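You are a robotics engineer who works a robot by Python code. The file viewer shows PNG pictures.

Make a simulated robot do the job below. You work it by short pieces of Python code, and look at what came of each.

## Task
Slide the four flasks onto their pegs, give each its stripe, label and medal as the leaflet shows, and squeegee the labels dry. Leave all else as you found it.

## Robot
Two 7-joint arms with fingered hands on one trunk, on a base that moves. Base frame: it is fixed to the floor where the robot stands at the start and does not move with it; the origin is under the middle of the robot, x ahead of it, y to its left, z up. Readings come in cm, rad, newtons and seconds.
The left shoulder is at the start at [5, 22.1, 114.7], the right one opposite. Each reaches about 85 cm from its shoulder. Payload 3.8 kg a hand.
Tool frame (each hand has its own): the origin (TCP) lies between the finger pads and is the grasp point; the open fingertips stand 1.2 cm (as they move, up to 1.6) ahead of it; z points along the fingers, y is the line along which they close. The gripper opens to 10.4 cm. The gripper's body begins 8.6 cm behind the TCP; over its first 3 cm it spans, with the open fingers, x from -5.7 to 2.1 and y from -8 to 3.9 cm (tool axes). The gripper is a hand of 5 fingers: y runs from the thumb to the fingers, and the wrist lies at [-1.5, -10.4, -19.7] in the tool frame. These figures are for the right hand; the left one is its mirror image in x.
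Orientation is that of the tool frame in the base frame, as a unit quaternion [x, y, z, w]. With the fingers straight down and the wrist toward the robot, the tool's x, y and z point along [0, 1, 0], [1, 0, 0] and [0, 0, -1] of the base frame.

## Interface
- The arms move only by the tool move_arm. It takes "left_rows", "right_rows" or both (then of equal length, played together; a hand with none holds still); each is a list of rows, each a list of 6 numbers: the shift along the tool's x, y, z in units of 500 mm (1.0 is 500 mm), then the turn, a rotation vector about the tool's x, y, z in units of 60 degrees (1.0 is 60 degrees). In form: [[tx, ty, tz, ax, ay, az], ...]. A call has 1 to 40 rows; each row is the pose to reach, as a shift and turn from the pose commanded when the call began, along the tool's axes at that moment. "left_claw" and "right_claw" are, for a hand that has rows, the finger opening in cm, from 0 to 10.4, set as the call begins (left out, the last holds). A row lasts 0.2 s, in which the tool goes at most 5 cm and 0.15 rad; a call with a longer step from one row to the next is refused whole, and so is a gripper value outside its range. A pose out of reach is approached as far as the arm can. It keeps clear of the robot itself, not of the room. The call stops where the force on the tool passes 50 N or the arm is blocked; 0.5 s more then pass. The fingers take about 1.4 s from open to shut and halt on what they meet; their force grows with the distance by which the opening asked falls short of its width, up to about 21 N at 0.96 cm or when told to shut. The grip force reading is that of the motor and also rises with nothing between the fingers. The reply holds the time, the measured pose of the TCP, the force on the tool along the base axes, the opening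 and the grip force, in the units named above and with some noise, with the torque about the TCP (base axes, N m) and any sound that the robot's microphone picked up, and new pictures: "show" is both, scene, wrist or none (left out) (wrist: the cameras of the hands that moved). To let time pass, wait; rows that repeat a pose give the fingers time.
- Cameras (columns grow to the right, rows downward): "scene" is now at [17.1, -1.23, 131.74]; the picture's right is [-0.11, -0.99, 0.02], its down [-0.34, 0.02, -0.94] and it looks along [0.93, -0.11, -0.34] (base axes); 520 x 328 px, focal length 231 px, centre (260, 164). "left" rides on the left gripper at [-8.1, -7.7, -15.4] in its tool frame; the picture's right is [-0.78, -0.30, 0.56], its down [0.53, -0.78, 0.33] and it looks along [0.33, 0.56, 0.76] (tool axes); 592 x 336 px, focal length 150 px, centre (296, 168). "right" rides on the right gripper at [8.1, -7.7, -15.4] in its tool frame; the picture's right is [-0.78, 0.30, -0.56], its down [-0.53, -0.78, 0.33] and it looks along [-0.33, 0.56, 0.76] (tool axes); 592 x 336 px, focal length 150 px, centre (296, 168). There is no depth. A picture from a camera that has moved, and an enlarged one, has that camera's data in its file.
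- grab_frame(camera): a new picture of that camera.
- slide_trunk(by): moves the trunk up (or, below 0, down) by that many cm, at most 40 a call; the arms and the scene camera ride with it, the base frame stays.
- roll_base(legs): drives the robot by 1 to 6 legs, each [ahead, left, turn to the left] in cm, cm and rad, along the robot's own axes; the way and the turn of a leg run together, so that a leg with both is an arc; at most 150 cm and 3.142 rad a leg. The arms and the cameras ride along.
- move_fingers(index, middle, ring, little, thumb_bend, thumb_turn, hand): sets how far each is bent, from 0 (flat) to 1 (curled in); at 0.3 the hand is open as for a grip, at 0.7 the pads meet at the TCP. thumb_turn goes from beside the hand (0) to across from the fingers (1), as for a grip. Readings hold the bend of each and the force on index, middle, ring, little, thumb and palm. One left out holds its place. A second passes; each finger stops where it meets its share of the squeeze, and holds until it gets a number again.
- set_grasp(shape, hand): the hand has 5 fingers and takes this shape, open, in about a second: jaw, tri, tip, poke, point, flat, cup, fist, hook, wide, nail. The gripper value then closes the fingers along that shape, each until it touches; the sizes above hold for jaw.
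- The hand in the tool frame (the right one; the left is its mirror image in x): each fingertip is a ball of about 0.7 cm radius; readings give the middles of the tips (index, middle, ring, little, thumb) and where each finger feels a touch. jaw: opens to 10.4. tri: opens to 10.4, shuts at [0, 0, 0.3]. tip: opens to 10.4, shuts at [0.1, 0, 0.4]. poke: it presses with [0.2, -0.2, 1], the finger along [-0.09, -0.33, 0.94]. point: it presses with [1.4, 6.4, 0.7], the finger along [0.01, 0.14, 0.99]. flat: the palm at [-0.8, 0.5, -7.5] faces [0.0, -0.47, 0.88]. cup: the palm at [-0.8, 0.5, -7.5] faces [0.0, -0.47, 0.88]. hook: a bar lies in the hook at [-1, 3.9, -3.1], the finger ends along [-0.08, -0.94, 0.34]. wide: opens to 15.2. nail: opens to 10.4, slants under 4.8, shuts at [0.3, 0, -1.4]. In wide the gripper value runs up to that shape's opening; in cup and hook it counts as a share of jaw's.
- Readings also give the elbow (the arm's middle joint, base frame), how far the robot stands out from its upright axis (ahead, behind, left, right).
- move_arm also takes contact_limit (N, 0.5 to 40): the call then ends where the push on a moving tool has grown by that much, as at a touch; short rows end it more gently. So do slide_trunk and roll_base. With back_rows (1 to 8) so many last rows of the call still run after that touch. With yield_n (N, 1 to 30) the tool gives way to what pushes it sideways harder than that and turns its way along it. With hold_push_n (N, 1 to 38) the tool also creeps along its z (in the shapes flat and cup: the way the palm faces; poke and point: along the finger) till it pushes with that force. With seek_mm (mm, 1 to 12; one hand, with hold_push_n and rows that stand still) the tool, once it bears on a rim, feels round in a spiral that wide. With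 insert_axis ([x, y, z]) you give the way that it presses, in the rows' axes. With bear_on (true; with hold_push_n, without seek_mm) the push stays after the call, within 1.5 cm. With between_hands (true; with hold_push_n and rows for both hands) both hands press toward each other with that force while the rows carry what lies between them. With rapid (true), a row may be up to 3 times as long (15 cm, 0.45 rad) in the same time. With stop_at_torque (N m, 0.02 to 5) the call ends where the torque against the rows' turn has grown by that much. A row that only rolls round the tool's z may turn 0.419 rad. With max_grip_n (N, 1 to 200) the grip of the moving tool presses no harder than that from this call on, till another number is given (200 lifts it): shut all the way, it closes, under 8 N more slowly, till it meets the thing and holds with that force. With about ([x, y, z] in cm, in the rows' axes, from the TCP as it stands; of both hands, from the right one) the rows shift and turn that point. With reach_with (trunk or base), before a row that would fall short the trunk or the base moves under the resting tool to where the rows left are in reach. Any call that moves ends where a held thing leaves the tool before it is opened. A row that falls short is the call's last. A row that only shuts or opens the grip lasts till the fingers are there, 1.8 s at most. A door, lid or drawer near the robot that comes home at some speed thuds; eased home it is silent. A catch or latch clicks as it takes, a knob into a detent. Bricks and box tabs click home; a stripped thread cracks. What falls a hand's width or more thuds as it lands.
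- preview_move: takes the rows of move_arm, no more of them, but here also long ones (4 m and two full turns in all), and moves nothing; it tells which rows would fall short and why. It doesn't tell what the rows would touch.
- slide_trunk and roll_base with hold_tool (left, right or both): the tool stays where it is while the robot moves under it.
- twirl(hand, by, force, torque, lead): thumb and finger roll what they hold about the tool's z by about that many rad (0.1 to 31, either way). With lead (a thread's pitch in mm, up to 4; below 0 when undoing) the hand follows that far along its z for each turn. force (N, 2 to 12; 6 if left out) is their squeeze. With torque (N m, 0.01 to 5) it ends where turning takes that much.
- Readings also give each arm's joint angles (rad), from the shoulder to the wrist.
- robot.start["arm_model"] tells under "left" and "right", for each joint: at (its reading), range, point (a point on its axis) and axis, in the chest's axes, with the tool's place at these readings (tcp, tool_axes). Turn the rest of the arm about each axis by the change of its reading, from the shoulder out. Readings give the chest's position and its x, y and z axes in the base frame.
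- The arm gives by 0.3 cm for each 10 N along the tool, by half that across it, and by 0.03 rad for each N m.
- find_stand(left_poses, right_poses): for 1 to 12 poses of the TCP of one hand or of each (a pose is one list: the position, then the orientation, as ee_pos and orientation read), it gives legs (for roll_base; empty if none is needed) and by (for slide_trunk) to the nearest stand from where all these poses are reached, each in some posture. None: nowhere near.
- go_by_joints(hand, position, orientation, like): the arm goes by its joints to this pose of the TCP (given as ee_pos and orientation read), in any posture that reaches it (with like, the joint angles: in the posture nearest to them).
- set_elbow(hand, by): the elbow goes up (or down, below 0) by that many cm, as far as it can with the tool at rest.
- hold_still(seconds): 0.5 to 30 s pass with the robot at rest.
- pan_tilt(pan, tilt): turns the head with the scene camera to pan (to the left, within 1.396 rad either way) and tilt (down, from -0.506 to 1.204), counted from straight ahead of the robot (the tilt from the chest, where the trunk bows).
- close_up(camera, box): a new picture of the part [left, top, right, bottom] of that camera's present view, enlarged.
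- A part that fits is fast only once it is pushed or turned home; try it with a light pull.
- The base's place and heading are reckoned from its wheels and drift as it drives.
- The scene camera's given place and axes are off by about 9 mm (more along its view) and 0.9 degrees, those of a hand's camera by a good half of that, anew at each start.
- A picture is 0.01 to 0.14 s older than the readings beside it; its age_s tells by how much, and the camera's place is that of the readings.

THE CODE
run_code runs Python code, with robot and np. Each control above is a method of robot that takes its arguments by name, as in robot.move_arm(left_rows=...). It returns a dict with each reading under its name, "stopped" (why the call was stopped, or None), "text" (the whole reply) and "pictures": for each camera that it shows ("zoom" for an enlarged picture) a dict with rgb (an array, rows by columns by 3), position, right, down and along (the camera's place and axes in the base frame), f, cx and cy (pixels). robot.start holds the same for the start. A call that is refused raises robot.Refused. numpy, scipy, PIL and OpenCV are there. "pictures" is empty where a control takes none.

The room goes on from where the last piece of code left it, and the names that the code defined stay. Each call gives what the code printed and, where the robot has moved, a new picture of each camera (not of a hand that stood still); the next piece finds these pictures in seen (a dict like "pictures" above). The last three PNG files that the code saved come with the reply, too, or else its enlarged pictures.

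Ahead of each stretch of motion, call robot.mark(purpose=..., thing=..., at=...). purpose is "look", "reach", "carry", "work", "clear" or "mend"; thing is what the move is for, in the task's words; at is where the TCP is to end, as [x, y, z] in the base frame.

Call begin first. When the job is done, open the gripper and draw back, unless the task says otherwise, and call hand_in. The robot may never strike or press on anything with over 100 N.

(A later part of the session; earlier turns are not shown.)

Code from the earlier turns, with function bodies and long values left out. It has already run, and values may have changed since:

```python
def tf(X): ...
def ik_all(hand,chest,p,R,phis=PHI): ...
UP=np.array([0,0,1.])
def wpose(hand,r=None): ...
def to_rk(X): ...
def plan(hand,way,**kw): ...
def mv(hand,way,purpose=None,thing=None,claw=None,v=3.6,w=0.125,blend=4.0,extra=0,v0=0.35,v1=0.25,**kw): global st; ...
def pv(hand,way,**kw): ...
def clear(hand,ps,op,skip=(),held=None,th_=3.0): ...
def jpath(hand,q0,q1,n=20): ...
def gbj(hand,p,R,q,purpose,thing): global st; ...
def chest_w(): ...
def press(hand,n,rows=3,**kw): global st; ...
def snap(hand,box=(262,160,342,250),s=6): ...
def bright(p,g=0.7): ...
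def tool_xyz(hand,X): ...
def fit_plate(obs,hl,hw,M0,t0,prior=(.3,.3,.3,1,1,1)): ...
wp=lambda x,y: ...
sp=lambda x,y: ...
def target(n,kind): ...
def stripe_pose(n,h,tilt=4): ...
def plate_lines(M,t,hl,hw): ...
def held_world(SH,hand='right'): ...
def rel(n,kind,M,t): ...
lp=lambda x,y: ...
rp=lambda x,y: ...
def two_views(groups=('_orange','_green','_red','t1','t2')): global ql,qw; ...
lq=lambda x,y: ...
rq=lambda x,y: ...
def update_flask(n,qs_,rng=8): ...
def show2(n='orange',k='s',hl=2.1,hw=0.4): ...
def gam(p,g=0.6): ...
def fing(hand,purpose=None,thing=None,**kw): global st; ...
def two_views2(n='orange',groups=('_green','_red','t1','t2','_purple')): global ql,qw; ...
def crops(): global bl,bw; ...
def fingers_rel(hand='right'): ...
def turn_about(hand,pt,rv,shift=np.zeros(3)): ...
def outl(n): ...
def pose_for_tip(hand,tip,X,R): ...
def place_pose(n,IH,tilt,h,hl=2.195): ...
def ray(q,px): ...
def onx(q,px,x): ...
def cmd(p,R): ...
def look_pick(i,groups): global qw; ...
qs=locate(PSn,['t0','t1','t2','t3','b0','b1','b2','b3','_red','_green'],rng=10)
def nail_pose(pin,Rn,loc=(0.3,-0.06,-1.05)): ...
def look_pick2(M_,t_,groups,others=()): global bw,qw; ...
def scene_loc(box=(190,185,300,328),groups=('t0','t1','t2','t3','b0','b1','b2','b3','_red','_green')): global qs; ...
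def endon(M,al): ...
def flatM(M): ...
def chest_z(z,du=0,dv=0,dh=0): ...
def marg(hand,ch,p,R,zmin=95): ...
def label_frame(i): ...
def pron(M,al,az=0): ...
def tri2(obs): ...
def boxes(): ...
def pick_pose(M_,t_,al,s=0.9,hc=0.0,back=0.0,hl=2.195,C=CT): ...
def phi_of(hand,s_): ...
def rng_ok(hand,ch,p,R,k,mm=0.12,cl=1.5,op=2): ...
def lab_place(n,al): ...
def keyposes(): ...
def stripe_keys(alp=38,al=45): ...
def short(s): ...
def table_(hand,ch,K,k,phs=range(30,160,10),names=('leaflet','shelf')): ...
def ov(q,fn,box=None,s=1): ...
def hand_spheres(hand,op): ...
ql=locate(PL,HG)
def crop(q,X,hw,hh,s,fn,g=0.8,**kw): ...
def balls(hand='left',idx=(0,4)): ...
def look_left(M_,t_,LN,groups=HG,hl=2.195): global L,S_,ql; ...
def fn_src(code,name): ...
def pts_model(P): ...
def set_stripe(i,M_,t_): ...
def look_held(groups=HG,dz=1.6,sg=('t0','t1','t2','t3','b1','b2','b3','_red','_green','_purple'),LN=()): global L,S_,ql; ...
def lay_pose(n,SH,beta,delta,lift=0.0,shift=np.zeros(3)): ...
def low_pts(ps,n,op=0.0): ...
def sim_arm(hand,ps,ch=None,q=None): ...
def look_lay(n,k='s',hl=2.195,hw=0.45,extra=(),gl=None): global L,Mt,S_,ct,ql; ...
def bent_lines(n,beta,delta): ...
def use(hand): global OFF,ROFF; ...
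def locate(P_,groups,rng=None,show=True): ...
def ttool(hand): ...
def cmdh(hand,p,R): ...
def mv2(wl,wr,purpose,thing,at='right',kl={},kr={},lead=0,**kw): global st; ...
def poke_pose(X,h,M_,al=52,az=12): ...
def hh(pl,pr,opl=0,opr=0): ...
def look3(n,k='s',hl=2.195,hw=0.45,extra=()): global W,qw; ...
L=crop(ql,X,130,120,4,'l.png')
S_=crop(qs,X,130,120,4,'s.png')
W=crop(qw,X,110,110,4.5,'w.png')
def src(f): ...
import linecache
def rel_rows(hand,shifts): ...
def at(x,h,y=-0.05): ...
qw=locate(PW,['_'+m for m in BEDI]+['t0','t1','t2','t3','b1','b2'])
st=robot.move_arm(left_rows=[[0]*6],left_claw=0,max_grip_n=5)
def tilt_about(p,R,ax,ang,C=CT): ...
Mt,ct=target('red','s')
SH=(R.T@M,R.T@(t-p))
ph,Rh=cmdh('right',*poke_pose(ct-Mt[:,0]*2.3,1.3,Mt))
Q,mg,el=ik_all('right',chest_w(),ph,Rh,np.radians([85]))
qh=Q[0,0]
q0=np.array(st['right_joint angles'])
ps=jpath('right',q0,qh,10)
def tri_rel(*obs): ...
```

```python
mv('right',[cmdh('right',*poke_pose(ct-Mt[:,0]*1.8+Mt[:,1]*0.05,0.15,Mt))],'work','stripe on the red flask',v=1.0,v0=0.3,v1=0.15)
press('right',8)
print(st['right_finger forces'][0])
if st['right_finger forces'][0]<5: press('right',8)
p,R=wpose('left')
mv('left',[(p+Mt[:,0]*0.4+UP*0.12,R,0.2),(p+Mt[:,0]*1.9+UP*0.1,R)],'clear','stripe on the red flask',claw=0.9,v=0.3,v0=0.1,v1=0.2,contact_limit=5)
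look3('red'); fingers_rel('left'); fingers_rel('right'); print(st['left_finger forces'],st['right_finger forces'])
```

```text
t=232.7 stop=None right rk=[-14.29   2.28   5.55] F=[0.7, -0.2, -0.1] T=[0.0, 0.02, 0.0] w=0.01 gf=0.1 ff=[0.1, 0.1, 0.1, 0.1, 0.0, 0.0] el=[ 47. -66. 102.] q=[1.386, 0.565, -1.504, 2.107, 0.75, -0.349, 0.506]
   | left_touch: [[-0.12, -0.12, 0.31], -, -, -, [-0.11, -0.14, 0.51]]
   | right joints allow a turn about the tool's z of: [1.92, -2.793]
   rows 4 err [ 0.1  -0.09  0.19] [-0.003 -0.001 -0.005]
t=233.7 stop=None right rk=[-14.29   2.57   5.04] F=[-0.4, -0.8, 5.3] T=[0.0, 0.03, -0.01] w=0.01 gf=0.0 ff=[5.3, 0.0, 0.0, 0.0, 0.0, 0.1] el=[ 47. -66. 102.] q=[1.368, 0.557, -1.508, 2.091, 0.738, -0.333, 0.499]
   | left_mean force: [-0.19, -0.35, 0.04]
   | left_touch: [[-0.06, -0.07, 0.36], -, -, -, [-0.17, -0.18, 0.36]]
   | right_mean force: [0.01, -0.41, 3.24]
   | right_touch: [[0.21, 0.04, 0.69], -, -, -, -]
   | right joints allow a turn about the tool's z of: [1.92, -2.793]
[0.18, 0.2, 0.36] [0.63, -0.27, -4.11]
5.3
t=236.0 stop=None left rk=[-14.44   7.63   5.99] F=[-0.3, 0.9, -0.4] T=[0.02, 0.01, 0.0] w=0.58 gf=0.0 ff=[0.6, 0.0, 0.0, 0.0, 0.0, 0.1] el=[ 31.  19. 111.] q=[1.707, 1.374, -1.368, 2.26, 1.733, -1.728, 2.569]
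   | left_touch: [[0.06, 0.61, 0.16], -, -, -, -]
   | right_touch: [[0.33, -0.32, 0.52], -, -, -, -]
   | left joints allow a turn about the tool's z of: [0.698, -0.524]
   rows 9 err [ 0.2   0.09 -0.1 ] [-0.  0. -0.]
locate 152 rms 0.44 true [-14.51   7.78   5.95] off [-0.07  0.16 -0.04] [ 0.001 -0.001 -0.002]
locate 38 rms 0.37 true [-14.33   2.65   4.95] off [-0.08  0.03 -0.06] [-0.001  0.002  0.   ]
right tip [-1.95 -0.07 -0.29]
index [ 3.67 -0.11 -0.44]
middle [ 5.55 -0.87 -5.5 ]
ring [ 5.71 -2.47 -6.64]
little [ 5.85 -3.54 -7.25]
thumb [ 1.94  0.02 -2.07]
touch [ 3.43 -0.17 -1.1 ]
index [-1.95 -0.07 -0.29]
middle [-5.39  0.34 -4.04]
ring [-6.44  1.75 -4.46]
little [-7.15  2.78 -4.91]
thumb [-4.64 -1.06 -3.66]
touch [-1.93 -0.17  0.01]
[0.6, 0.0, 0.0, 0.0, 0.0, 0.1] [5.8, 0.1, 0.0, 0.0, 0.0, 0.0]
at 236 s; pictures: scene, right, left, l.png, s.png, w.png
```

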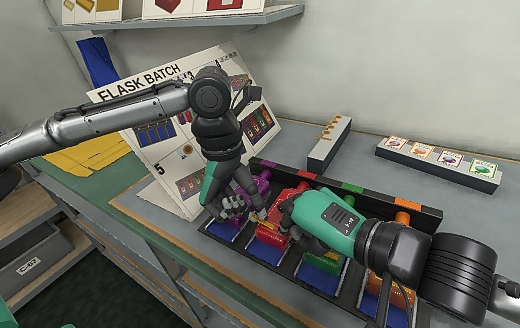

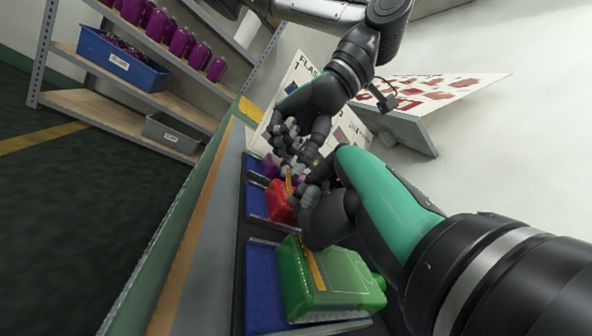

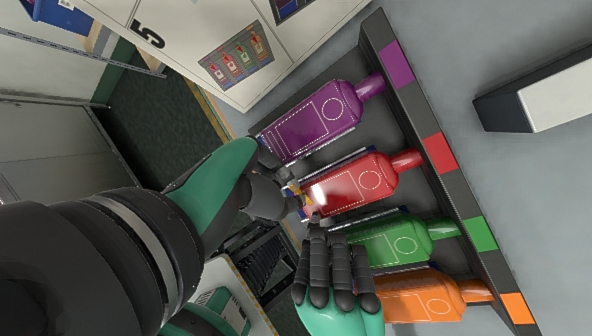

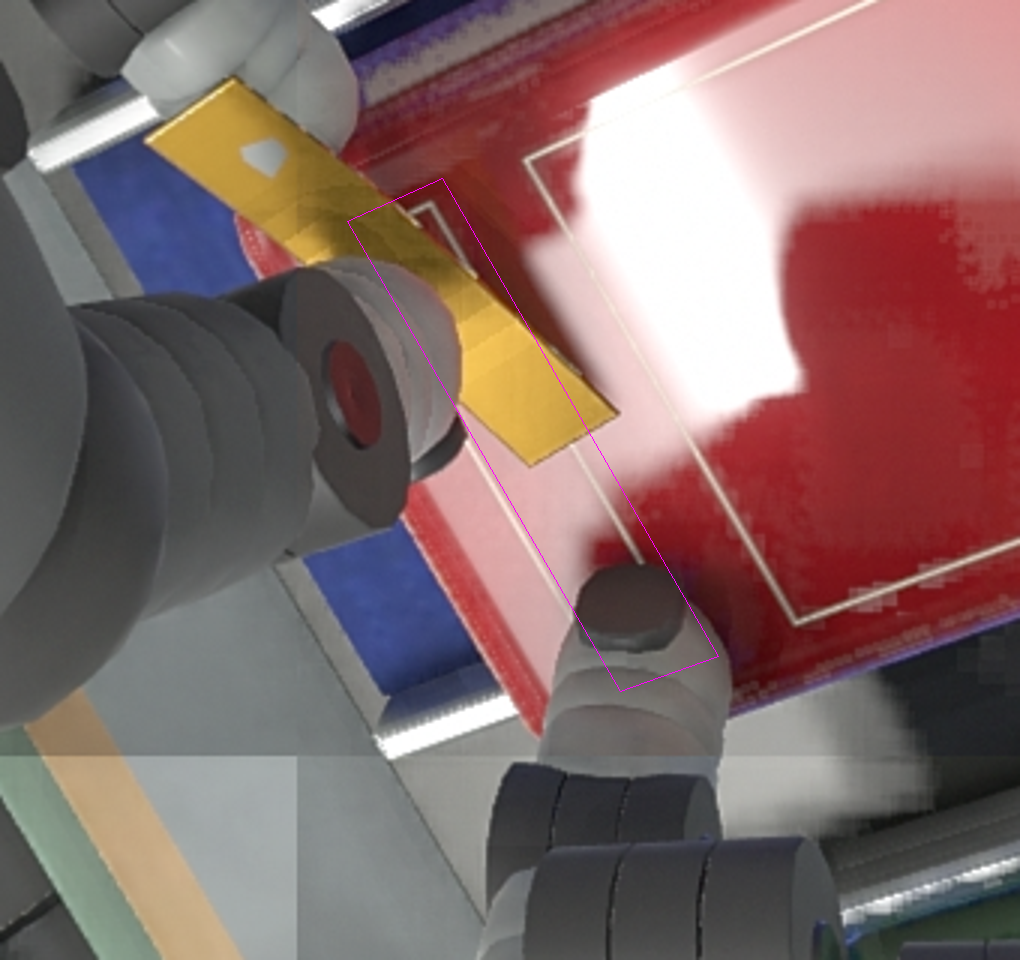

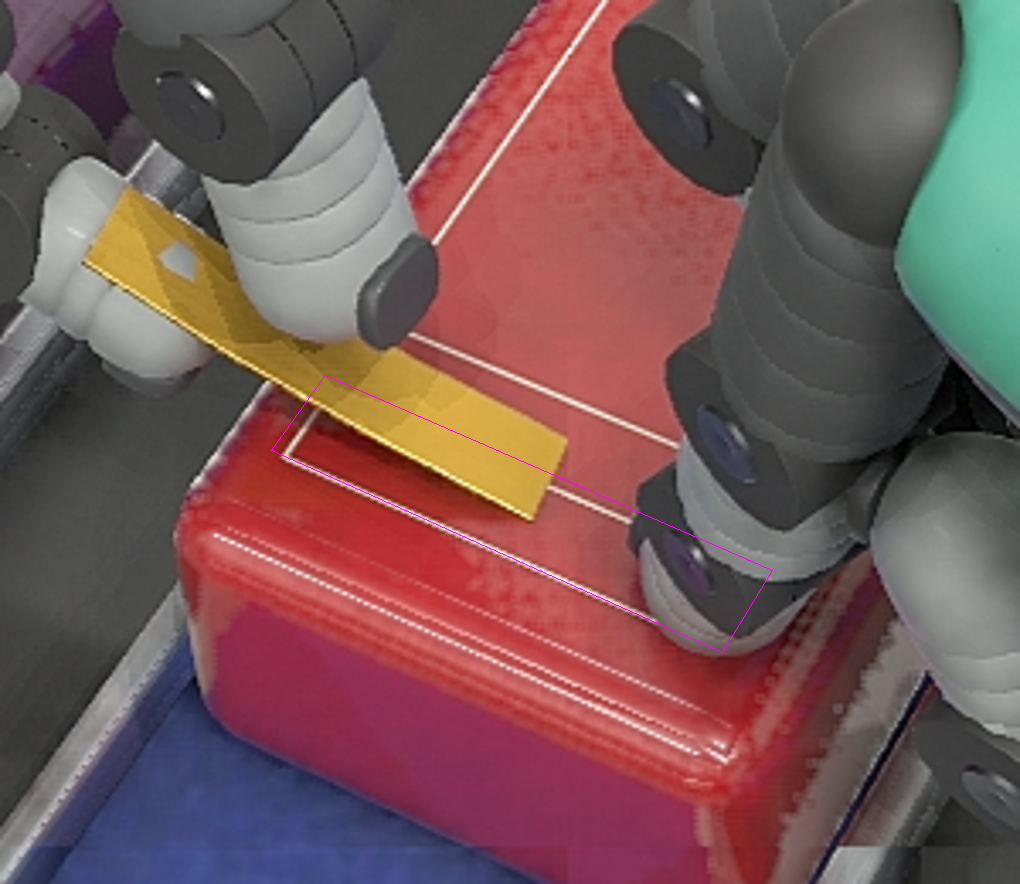

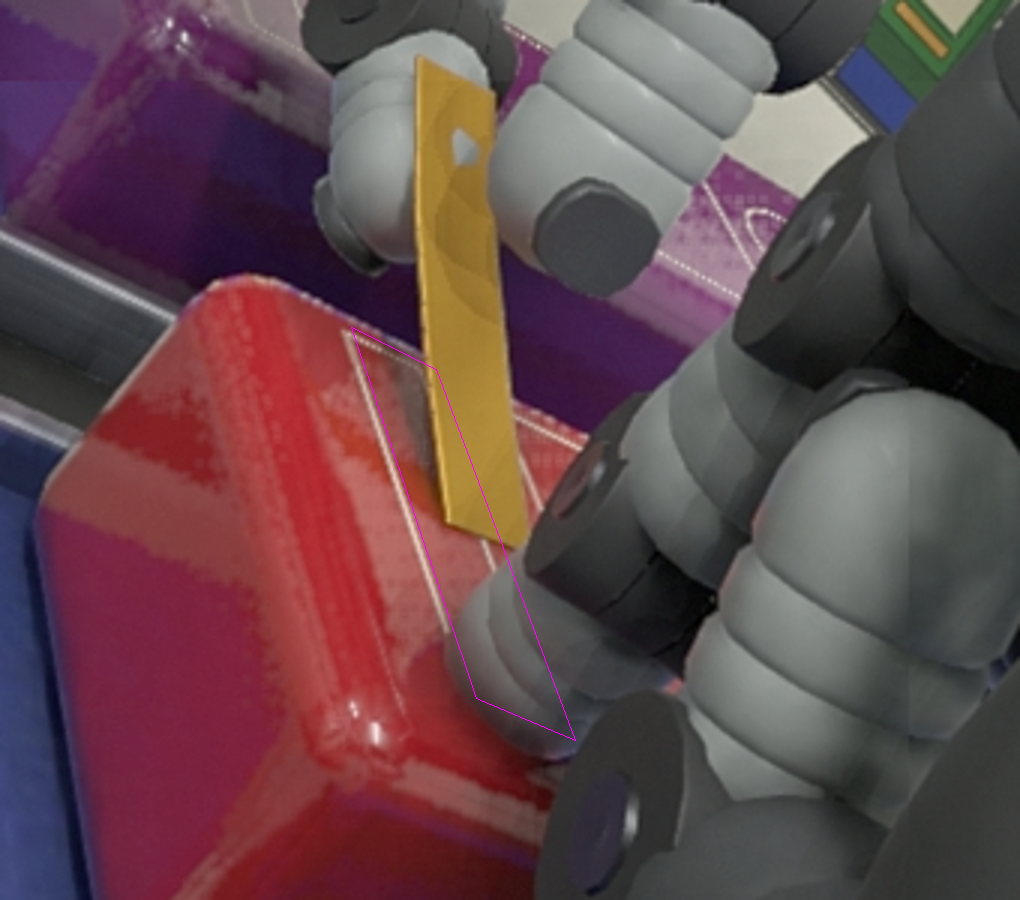

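```python
update_flask('red',[ql,qs,qw]); Mt,ct=target('red','s')
print('near free',tri_rel((ql,L,(530,465)),(qs,S_,(531,519)),(qw,W,(446,523))),'near held',tri_rel((ql,L,(146,141)),(qs,S_,(83,263)),(qw,W,(416,57))),'far held',tri_rel((ql,L,(234,77)),(qs,S_,(130,186)),(qw,W,(496,92))))
print(st['left_fingertips'],st['left_bend'],st['left_touch'])
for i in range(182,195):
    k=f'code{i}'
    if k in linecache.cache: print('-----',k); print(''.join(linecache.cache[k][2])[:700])
```

```text
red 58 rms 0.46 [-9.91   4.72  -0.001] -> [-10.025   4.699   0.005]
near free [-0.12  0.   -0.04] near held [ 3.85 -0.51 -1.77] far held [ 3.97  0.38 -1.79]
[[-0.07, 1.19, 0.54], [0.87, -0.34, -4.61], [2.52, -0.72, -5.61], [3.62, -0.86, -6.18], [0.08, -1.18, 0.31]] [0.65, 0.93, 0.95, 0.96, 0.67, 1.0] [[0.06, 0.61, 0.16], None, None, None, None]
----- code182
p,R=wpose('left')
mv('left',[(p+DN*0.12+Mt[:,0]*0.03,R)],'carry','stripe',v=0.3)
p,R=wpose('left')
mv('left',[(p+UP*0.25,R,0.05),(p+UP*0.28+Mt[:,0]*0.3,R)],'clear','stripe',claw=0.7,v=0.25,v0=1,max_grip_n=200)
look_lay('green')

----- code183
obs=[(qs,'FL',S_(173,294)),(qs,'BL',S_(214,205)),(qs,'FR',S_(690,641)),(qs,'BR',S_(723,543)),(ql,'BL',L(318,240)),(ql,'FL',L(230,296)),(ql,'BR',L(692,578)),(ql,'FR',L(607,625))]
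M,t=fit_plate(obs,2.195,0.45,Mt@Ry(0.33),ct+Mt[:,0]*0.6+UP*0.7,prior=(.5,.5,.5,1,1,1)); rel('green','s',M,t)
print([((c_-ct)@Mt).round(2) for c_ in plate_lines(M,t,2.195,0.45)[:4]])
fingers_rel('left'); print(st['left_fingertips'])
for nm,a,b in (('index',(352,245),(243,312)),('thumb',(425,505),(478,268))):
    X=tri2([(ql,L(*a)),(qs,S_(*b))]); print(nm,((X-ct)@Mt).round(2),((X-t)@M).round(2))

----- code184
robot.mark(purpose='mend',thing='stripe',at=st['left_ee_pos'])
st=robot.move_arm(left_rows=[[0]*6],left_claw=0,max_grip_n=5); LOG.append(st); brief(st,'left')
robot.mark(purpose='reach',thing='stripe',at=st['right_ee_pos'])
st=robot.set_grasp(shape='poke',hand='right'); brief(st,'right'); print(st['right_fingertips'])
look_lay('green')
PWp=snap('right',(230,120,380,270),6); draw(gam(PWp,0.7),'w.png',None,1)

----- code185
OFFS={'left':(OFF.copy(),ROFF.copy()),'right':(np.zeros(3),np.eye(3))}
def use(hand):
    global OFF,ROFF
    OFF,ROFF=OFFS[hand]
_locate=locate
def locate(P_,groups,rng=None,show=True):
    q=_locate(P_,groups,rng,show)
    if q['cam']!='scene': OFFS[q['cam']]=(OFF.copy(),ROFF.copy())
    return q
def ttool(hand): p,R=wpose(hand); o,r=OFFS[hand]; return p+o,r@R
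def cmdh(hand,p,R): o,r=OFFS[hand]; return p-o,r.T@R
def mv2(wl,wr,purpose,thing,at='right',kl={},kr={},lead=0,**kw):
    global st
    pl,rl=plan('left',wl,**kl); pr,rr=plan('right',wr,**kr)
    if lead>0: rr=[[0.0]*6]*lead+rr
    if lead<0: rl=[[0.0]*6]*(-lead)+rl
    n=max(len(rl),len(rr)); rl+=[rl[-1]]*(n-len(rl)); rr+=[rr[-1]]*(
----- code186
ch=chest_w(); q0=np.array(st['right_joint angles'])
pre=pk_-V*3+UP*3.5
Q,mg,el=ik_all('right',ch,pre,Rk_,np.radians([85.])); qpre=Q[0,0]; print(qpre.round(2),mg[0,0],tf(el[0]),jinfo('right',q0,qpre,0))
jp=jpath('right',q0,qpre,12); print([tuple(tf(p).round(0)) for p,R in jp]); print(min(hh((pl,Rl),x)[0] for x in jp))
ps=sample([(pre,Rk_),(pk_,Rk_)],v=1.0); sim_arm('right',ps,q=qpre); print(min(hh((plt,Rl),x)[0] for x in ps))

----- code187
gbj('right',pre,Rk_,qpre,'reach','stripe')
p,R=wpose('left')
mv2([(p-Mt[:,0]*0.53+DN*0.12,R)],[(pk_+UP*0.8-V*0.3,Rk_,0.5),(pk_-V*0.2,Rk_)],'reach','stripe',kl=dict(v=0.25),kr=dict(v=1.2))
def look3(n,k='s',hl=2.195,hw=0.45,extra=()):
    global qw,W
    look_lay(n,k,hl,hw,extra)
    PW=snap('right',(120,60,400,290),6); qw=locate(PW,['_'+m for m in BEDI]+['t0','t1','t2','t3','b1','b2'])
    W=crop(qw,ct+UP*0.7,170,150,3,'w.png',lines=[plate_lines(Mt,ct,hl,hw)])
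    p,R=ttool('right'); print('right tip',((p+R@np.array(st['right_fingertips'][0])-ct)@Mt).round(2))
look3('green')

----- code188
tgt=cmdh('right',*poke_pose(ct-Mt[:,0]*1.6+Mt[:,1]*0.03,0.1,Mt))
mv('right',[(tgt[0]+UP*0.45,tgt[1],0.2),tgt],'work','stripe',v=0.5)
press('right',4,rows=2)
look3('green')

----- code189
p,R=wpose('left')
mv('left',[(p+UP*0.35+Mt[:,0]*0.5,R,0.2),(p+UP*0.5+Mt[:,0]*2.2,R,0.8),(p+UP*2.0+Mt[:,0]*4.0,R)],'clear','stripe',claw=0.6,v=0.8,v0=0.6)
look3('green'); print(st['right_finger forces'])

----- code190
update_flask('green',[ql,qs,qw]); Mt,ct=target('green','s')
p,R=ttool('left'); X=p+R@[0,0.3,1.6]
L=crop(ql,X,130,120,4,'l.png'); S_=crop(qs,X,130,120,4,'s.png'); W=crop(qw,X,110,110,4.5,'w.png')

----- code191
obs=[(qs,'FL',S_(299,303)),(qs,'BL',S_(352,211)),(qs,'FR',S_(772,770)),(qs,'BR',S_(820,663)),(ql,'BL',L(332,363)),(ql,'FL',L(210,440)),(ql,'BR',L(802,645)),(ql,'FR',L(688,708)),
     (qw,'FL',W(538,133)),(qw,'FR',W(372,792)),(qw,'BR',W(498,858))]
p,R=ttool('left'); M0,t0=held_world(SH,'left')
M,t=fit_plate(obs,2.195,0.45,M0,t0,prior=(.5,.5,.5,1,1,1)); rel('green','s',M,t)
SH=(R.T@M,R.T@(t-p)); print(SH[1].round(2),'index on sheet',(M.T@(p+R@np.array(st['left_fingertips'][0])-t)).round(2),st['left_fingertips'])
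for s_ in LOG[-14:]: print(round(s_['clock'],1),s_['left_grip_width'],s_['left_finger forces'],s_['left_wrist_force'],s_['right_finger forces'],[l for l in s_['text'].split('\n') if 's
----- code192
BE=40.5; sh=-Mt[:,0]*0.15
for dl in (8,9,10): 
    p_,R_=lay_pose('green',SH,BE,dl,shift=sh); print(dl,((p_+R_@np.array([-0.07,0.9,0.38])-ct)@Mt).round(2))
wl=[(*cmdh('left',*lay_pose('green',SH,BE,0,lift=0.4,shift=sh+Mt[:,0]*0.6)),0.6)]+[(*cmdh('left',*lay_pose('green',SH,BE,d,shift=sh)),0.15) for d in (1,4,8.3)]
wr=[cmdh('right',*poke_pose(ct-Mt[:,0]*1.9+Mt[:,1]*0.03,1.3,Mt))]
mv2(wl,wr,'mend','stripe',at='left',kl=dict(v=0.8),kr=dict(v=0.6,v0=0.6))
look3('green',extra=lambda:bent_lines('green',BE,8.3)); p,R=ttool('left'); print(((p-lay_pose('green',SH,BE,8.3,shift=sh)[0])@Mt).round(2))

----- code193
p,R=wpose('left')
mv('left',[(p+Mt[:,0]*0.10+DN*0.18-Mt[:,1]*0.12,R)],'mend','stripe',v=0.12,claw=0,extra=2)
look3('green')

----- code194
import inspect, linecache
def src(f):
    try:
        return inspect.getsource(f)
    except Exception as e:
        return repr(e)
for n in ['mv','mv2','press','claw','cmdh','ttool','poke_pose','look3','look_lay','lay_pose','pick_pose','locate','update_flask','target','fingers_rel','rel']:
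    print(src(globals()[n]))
at 236 s; pictures: none, as the robot has not moved
```

```python
p,R=wpose('left'); pr,Rr=wpose('right')
wl=[(p+UP*0.3,R,0.1),(p+UP*1.7-Mt[:,0]*0.8,R)]
wr=[(pr+UP*0.8-Mt[:,0]*0.1,Rr,0.3),(pr+UP*1.7-Mt[:,0]*0.9,Rr)]
mv2(wl,wr,'mend','stripe',at='left',kl=dict(v=0.35,v0=0.1),kr=dict(v=0.7),left_claw=0,max_grip_n=3)
look3('red'); fingers_rel('left')
```

```text
t=238.3 stop=None left rk=[-14.62   6.71   7.75] F=[-0.5, -0.8, 0.0] T=[0.01, -0.02, -0.01] w=0.55 gf=3.2 ff=[0.9, 0.1, 0.1, 0.0, 0.9, 0.1] el=[ 32.  19. 112.] q=[1.733, 1.339, -1.339, 2.255, 1.773, -1.766, 2.608]
   | left_touch: [[-0.01, 0.38, 0.24], -, -, -, [-0.05, 0.29, 0.29]]
   | left joints allow a turn about the tool's z of: [0.698, -0.524]
   | right joints allow a turn about the tool's z of: [1.92, -2.967]
t=238.3 stop=None right rk=[-14.22   1.72   6.29] F=[-0.4, 0.4, -0.7] T=[-0.04, 0.02, 0.01] w=0.01 gf=0.1 ff=[0.0, 0.1, 0.1, 0.0, 0.0, 0.1] el=[ 47. -67. 103.] q=[1.415, 0.593, -1.51, 2.124, 0.789, -0.337, 0.497]
   | left_touch: [[-0.01, 0.38, 0.24], -, -, -, [-0.05, 0.29, 0.29]]
   | left joints allow a turn about the tool's z of: [0.698, -0.524]
   | right joints allow a turn about the tool's z of: [1.92, -2.967]
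locate 180 rms 0.47 true [-14.54   6.86   7.64] off [ 0.08  0.15 -0.11] [ 0.001 -0.001 -0.003]
locate 75 rms 0.41 true [-14.22   1.64   6.28] off [-0.   -0.09 -0.01] [ 0.001 -0.    -0.003]
right tip [-2.75  0.18 -1.73]
index [ 2.69  0.09 -2.53]
middle [ 5.14 -0.74 -7.67]
ring [ 5.19 -2.32 -8.61]
little [ 5.38 -3.49 -9.18]
thumb [ 1.73  0.18 -3.35]
touch [ 2.34  0.03 -2.86]
touch [ 2.24  0.08 -2.88]
at 238 s; pictures: scene, right, left, l.png, s.png, w.png
```

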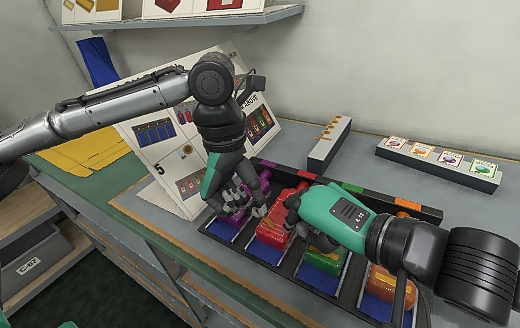

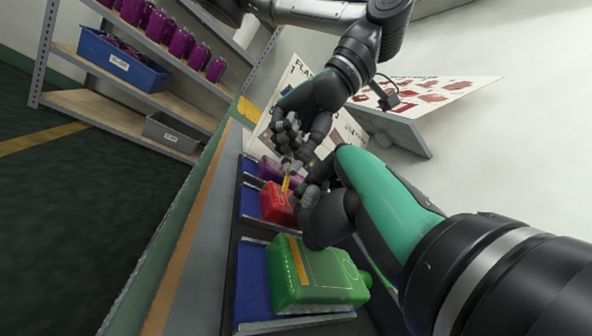

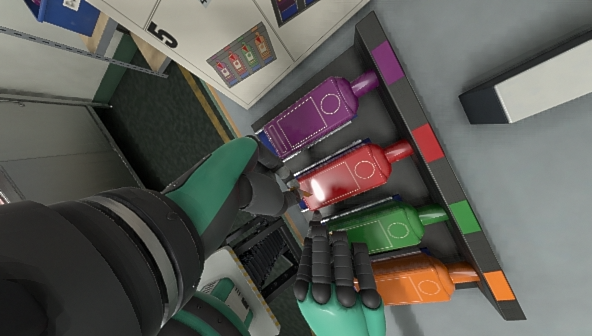

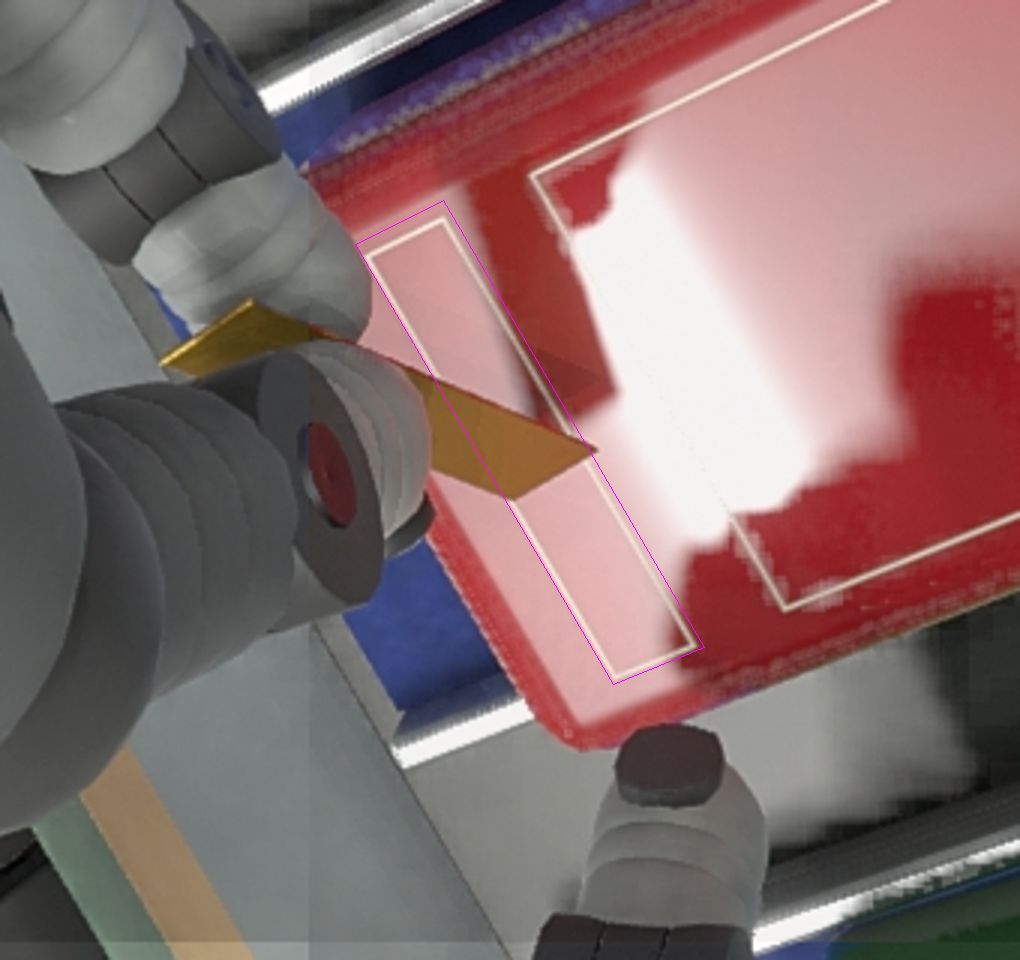

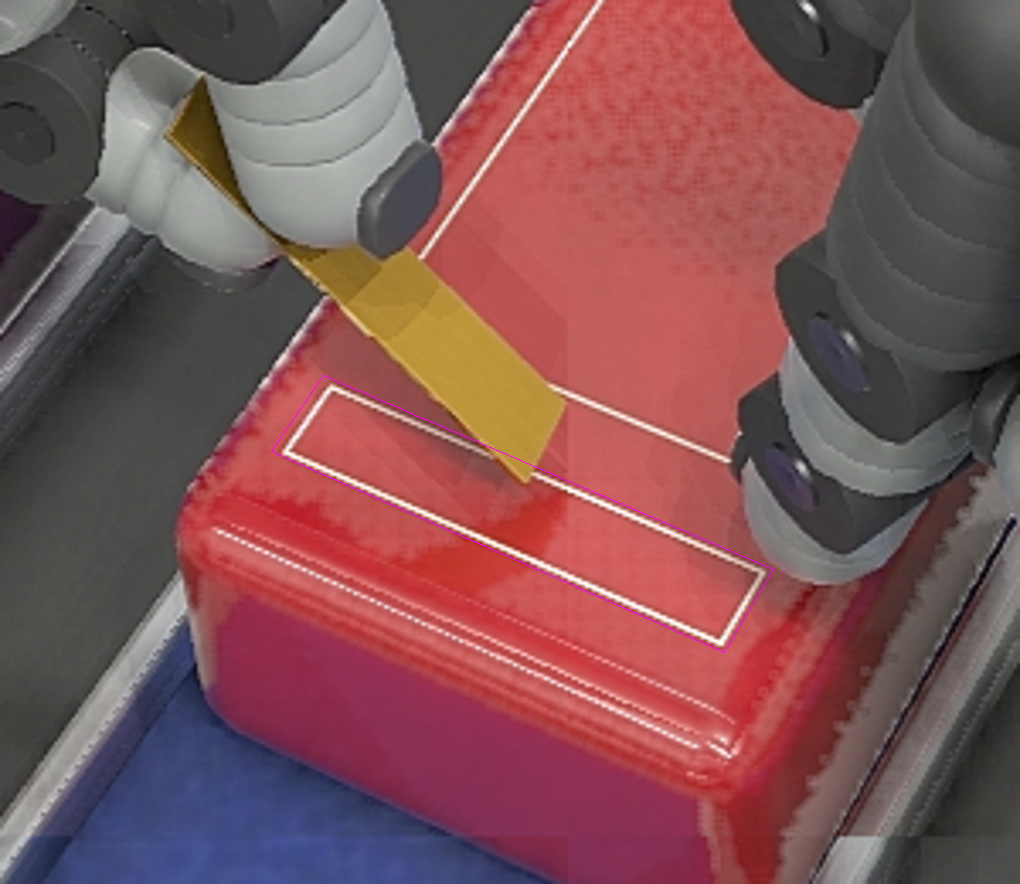

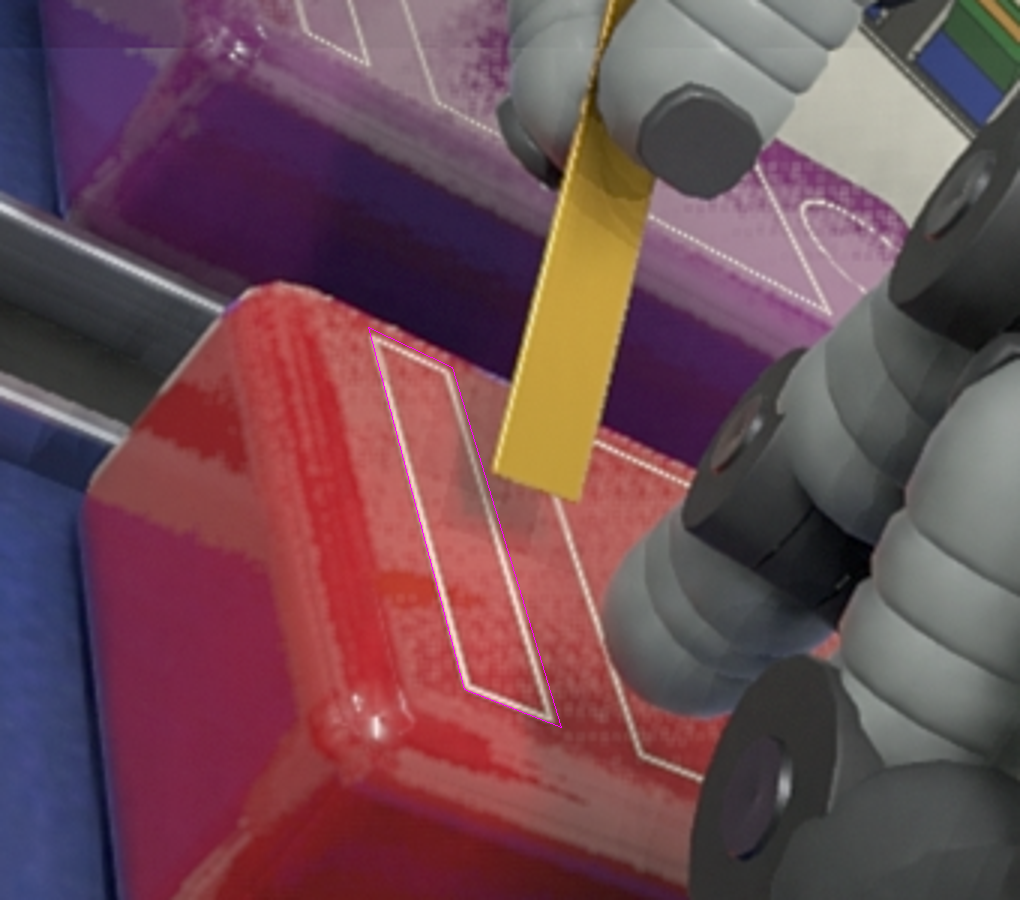

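```python
update_flask('red',[ql,qs,qw]); Mt,ct=target('red','s')
obs=[(qs,'FL',S_(166,134)),(qs,'BL',S_(204,77)),(qs,'FR',S_(526,483)),(qs,'BR',S_(567,404)),(ql,'BR',L(598,449)),(ql,'FR',L(514,499)),(ql,'BL',L(251,298)),(ql,'FL',L(160,360)),(qw,'FR',W(492,472)),(qw,'BR',W(580,501))]
p,R=ttool('left'); M0,t0=held_world(SH,'left')
M,t=fit_plate(obs,2.195,0.45,M0,t0,prior=(.5,.5,.5,1,1,1)); rel('red','s',M,t)
SH=(R.T@M,R.T@(t-p)); print(SH[1].round(2),'index on sheet',(M.T@(p+R@np.array(st['left_fingertips'][0])-t)).round(2),st['left_fingertips'][0],st['left_fingertips'][4])
for dl in (9,10,11): 
    pp,RR=lay_pose('red',SH,46,dl); print(dl,'index ball',((pp+RR@np.array(st['left_fingertips'][0])-ct)@Mt).round(2),'thumb',((pp+RR@np.array(st['left_fingertips'][4])-ct)@Mt).round(2),hh((pp,RR),poke_pose(ct-Mt[:,0]*1.5,0,Mt)))
table_('left',chest_w(),{'lay':lay_pose('red',SH,46,10.6)},0,range(50,120,10))
```

```text
red 79 rms 0.29 [-10.025   4.699   0.005] -> [-10.043   4.673   0.008]
plate rms 1.205 sd [0.6 0.1 0.1] [0.   0.   0.01]
vs target (left,far,down): [ 1.38  0.16 -2.18] rot deg [ 3.4 46.9 -7. ]
[-0.07  0.    1.39] index on sheet [1.17 0.13 0.74] [-0.12, 0.85, 0.29] [-0.07, -0.41, 0.23]
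9 index ball [ 1.32  0.13 -1.  ] thumb [ 0.37  0.09 -1.84] (0.17, [-0.1, -0.7, 0.3], [0.2, 1.4, -1.2])
10 index ball [ 1.36  0.13 -0.88] thumb [ 0.42  0.09 -1.72] (0.26, [-0.1, -0.7, 0.3], [0.2, 1.4, -1.2])
11 index ball [ 1.4   0.13 -0.76] thumb [ 0.46  0.09 -1.6 ] (0.34, [-0.1, -0.7, 0.3], [0.2, 1.4, -1.2])
               50          60          70          80          90         100         110
lay   -0.23j6   6 -0.08j6   7  0.07j6   7  0.22j6   8  0.26j4  10  0.26j4  11 -0.03j3  13
at 238 s; pictures: none, as the robot has not moved
```

```python
print('FR',tri_rel((qs,S_,(526,483)),(ql,L,(514,499)),(qw,W,(492,472))),'BR',tri_rel((qs,S_,(567,404)),(ql,L,(598,449)),(qw,W,(580,501))))
print('FL',tri_rel((qs,S_,(166,134)),(ql,L,(160,360))),'BL',tri_rel((qs,S_,(204,77)),(ql,L,(251,298))))
print([((x-ct)@Mt).round(2) for x in plate_lines(M,t,2.195,0.45)[:4]])
```

```text
FR [-0.14 -0.09 -0.58] BR [-0.05  0.79 -0.59]
FL [ 2.81 -0.43 -3.84] BL [ 2.91  0.35 -3.68]
[array([ 2.92,  0.41, -3.78]), array([ 2.81, -0.48, -3.79]), array([-0.16, -0.1 , -0.58]), array([-0.04,  0.79, -0.57])]
at 238 s; pictures: none, as the robot has not moved
```

```python
for al in (52,48,44): print(al,hh(lay_pose('red',SH,46,10.3),poke_pose(ct-Mt[:,0]*1.5,0,Mt,al=al))); clear('right',[poke_pose(ct-Mt[:,0]*1.5,-0.3,Mt,al=al)],0)
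s_=-Mt[:,0]*0.1
wl=[(*cmdh('left',*lay_pose('red',SH,46,0,lift=0.45,shift=s_)),0.3)]+[(*cmdh('left',*lay_pose('red',SH,46,d,shift=s_)),0.1) for d in (0,2.5,5,7.5,10.3)]
wr=[cmdh('right',*poke_pose(ct-Mt[:,0]*2.9,1.3,Mt,al=47))]
ps=pv('left',wl,v=0.5); qq=sim_arm('left',ps); pr_=pv('right',wr,v=0.5); sim_arm('right',pr_); print([hh(a,pr_[min(i,len(pr_)-1)])[0] for i,a in enumerate(ps)])
```

```text
52 (0.28, [-0.1, -0.7, 0.3], [0.2, 1.4, -1.2])
clearance {'beds': (1.6, 0, [0.1, -0.7, 0.3]), 'green': (0.9, 0, [0.0, -4.0, -5.5]), 'red': (-0.9, 0, [0.1, -0.7, 0.3])}
48 (0.4, [-0.1, -0.7, 0.3], [0.2, 1.4, -1.2])
clearance {'beds': (1.6, 0, [0.1, -0.7, 0.3]), 'green': (0.4, 0, [0.0, -4.0, -5.5]), 'orange': (2.7, 0, [-1.5, -5.5, -13.5]), 'red': (-1.0, 0, [0.1, -0.7, 0.3])}
44 (0.46, [-0.1, -0.7, 0.3], [0.1, 0.3, 0.4])
clearance {'beds': (1.5, 0, [0.1, -0.7, 0.3]), 'green': (-0.1, 0, [0.0, -4.0, -5.5]), 'orange': (1.7, 0, [-1.5, -5.5, -13.5]), 'red': (-1.0, 0, [0.1, -0.7, 0.3])}
10 rows: every row is in reach
end q [ 1.7   1.31 -1.36  2.26  1.73 -1.72  2.5 ] min margins [1.24 1.23 1.2  0.25 1.09 0.25 0.4 ] err 0.0
arm clearance {}
3 rows: every row is in reach
end q [ 1.34  0.62 -1.48  2.13  0.73 -0.24  0.48] min margins [1.58 1.   1.06 0.38 2.1  1.7  2.51] err 0.0
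arm clearance {}
[2.18, 2.03, 1.7, 1.23, 0.76, 0.74, 0.88, 1.02, 1.12, 1.19]
at 238 s; pictures: scene
```

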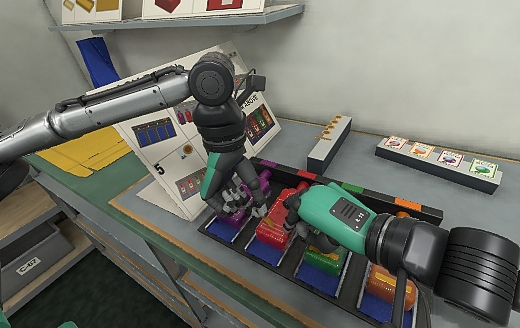

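```python
print([hh(a,wpose('right'))[0] for a in ps])
if min(hh(a,wpose('right'))[0] for a in ps)>0.4:
    mv('left',wl,'mend','stripe',v=0.5)
    look3('red',extra=lambda:bent_lines('red',46,10.3))
    p,R=ttool('left'); print(((p-lay_pose('red',SH,46,10.3)[0])@Mt).round(2)); fingers_rel('left')
```

```text
[1.99, 1.61, 1.14, 0.66, 0.2, 0.24, 0.61, 0.7, 0.78, 0.83]
at 238 s; pictures: none, as the robot has not moved
```

```python
wr=[cmdh('right',*poke_pose(ct-Mt[:,0]*3.0,0.9,Mt,al=50))]
pr_=plan('right',wr,v=0.5)[0]; print([hh(a,pr_[min(i,len(pr_)-1)])[0] for i,a in enumerate(ps)])
mv2(wl,wr,'mend','stripe',at='left',kl=dict(v=0.5),kr=dict(v=0.5))
look3('red',extra=lambda:bent_lines('red',46,10.3))
p,R=ttool('left'); print(((p-lay_pose('red',SH,46,10.3)[0])@Mt).round(2)); fingers_rel('left')
```

```text
[2.17, 2.01, 1.68, 1.2, 0.72, 0.7, 1.08, 1.2, 1.26, 1.31]
t=240.7 stop=None left rk=[-14.59   5.49   6.11] F=[0.5, -0.8, -0.4] T=[-0.03, 0.02, 0.0] w=0.43 gf=2.4 ff=[0.8, 0.0, 0.0, 0.0, 0.9, 0.0] el=[ 33.  19. 112.] q=[1.688, 1.307, -1.351, 2.253, 1.733, -1.723, 2.496]
   | left_touch: [[-0.12, 0.28, 0.19], -, -, -, [-0.09, 0.25, 0.33]]
   | left joints allow a turn about the tool's z of: [0.873, -0.698]
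   | right joints allow a turn about the tool's z of: [1.92, -3.142]
t=240.7 stop=None right rk=[-14.56   1.14   6.13] F=[-0.1, 0.2, 0.4] T=[0.01, 0.0, 0.0] w=0.01 gf=0.1 ff=[0.0, 0.1, 0.0, 0.0, 0.1, 0.0] el=[ 46. -67. 103.] q=[1.395, 0.618, -1.513, 2.136, 0.778, -0.291, 0.482]
   | left_touch: [[-0.12, 0.28, 0.19], -, -, -, [-0.09, 0.25, 0.33]]
   | left joints allow a turn about the tool's z of: [0.873, -0.698]
   | right joints allow a turn about the tool's z of: [1.92, -3.142]
locate 163 rms 0.36 true [-14.54   5.54   5.91] off [ 0.06  0.04 -0.19] [ 0.     0.    -0.003]
locate 54 rms 0.36 true [-14.59   1.22   6.13] off [-0.02  0.07  0.  ] [-0.001  0.002 -0.001]
right tip [-3.13 -0.18 -1.59]
[0.   0.04 0.05]
index [ 1.38  0.17 -0.79]
middle [ 4.   -0.33 -5.89]
ring [ 4.28 -1.89 -6.83]
little [ 4.63 -3.02 -7.39]
thumb [ 0.43  0.13 -1.63]
touch [ 0.99  0.18 -1.23]
touch [ 0.88  0.14 -1.14]
at 241 s; pictures: scene, right, left, l.png, s.png, w.png
```

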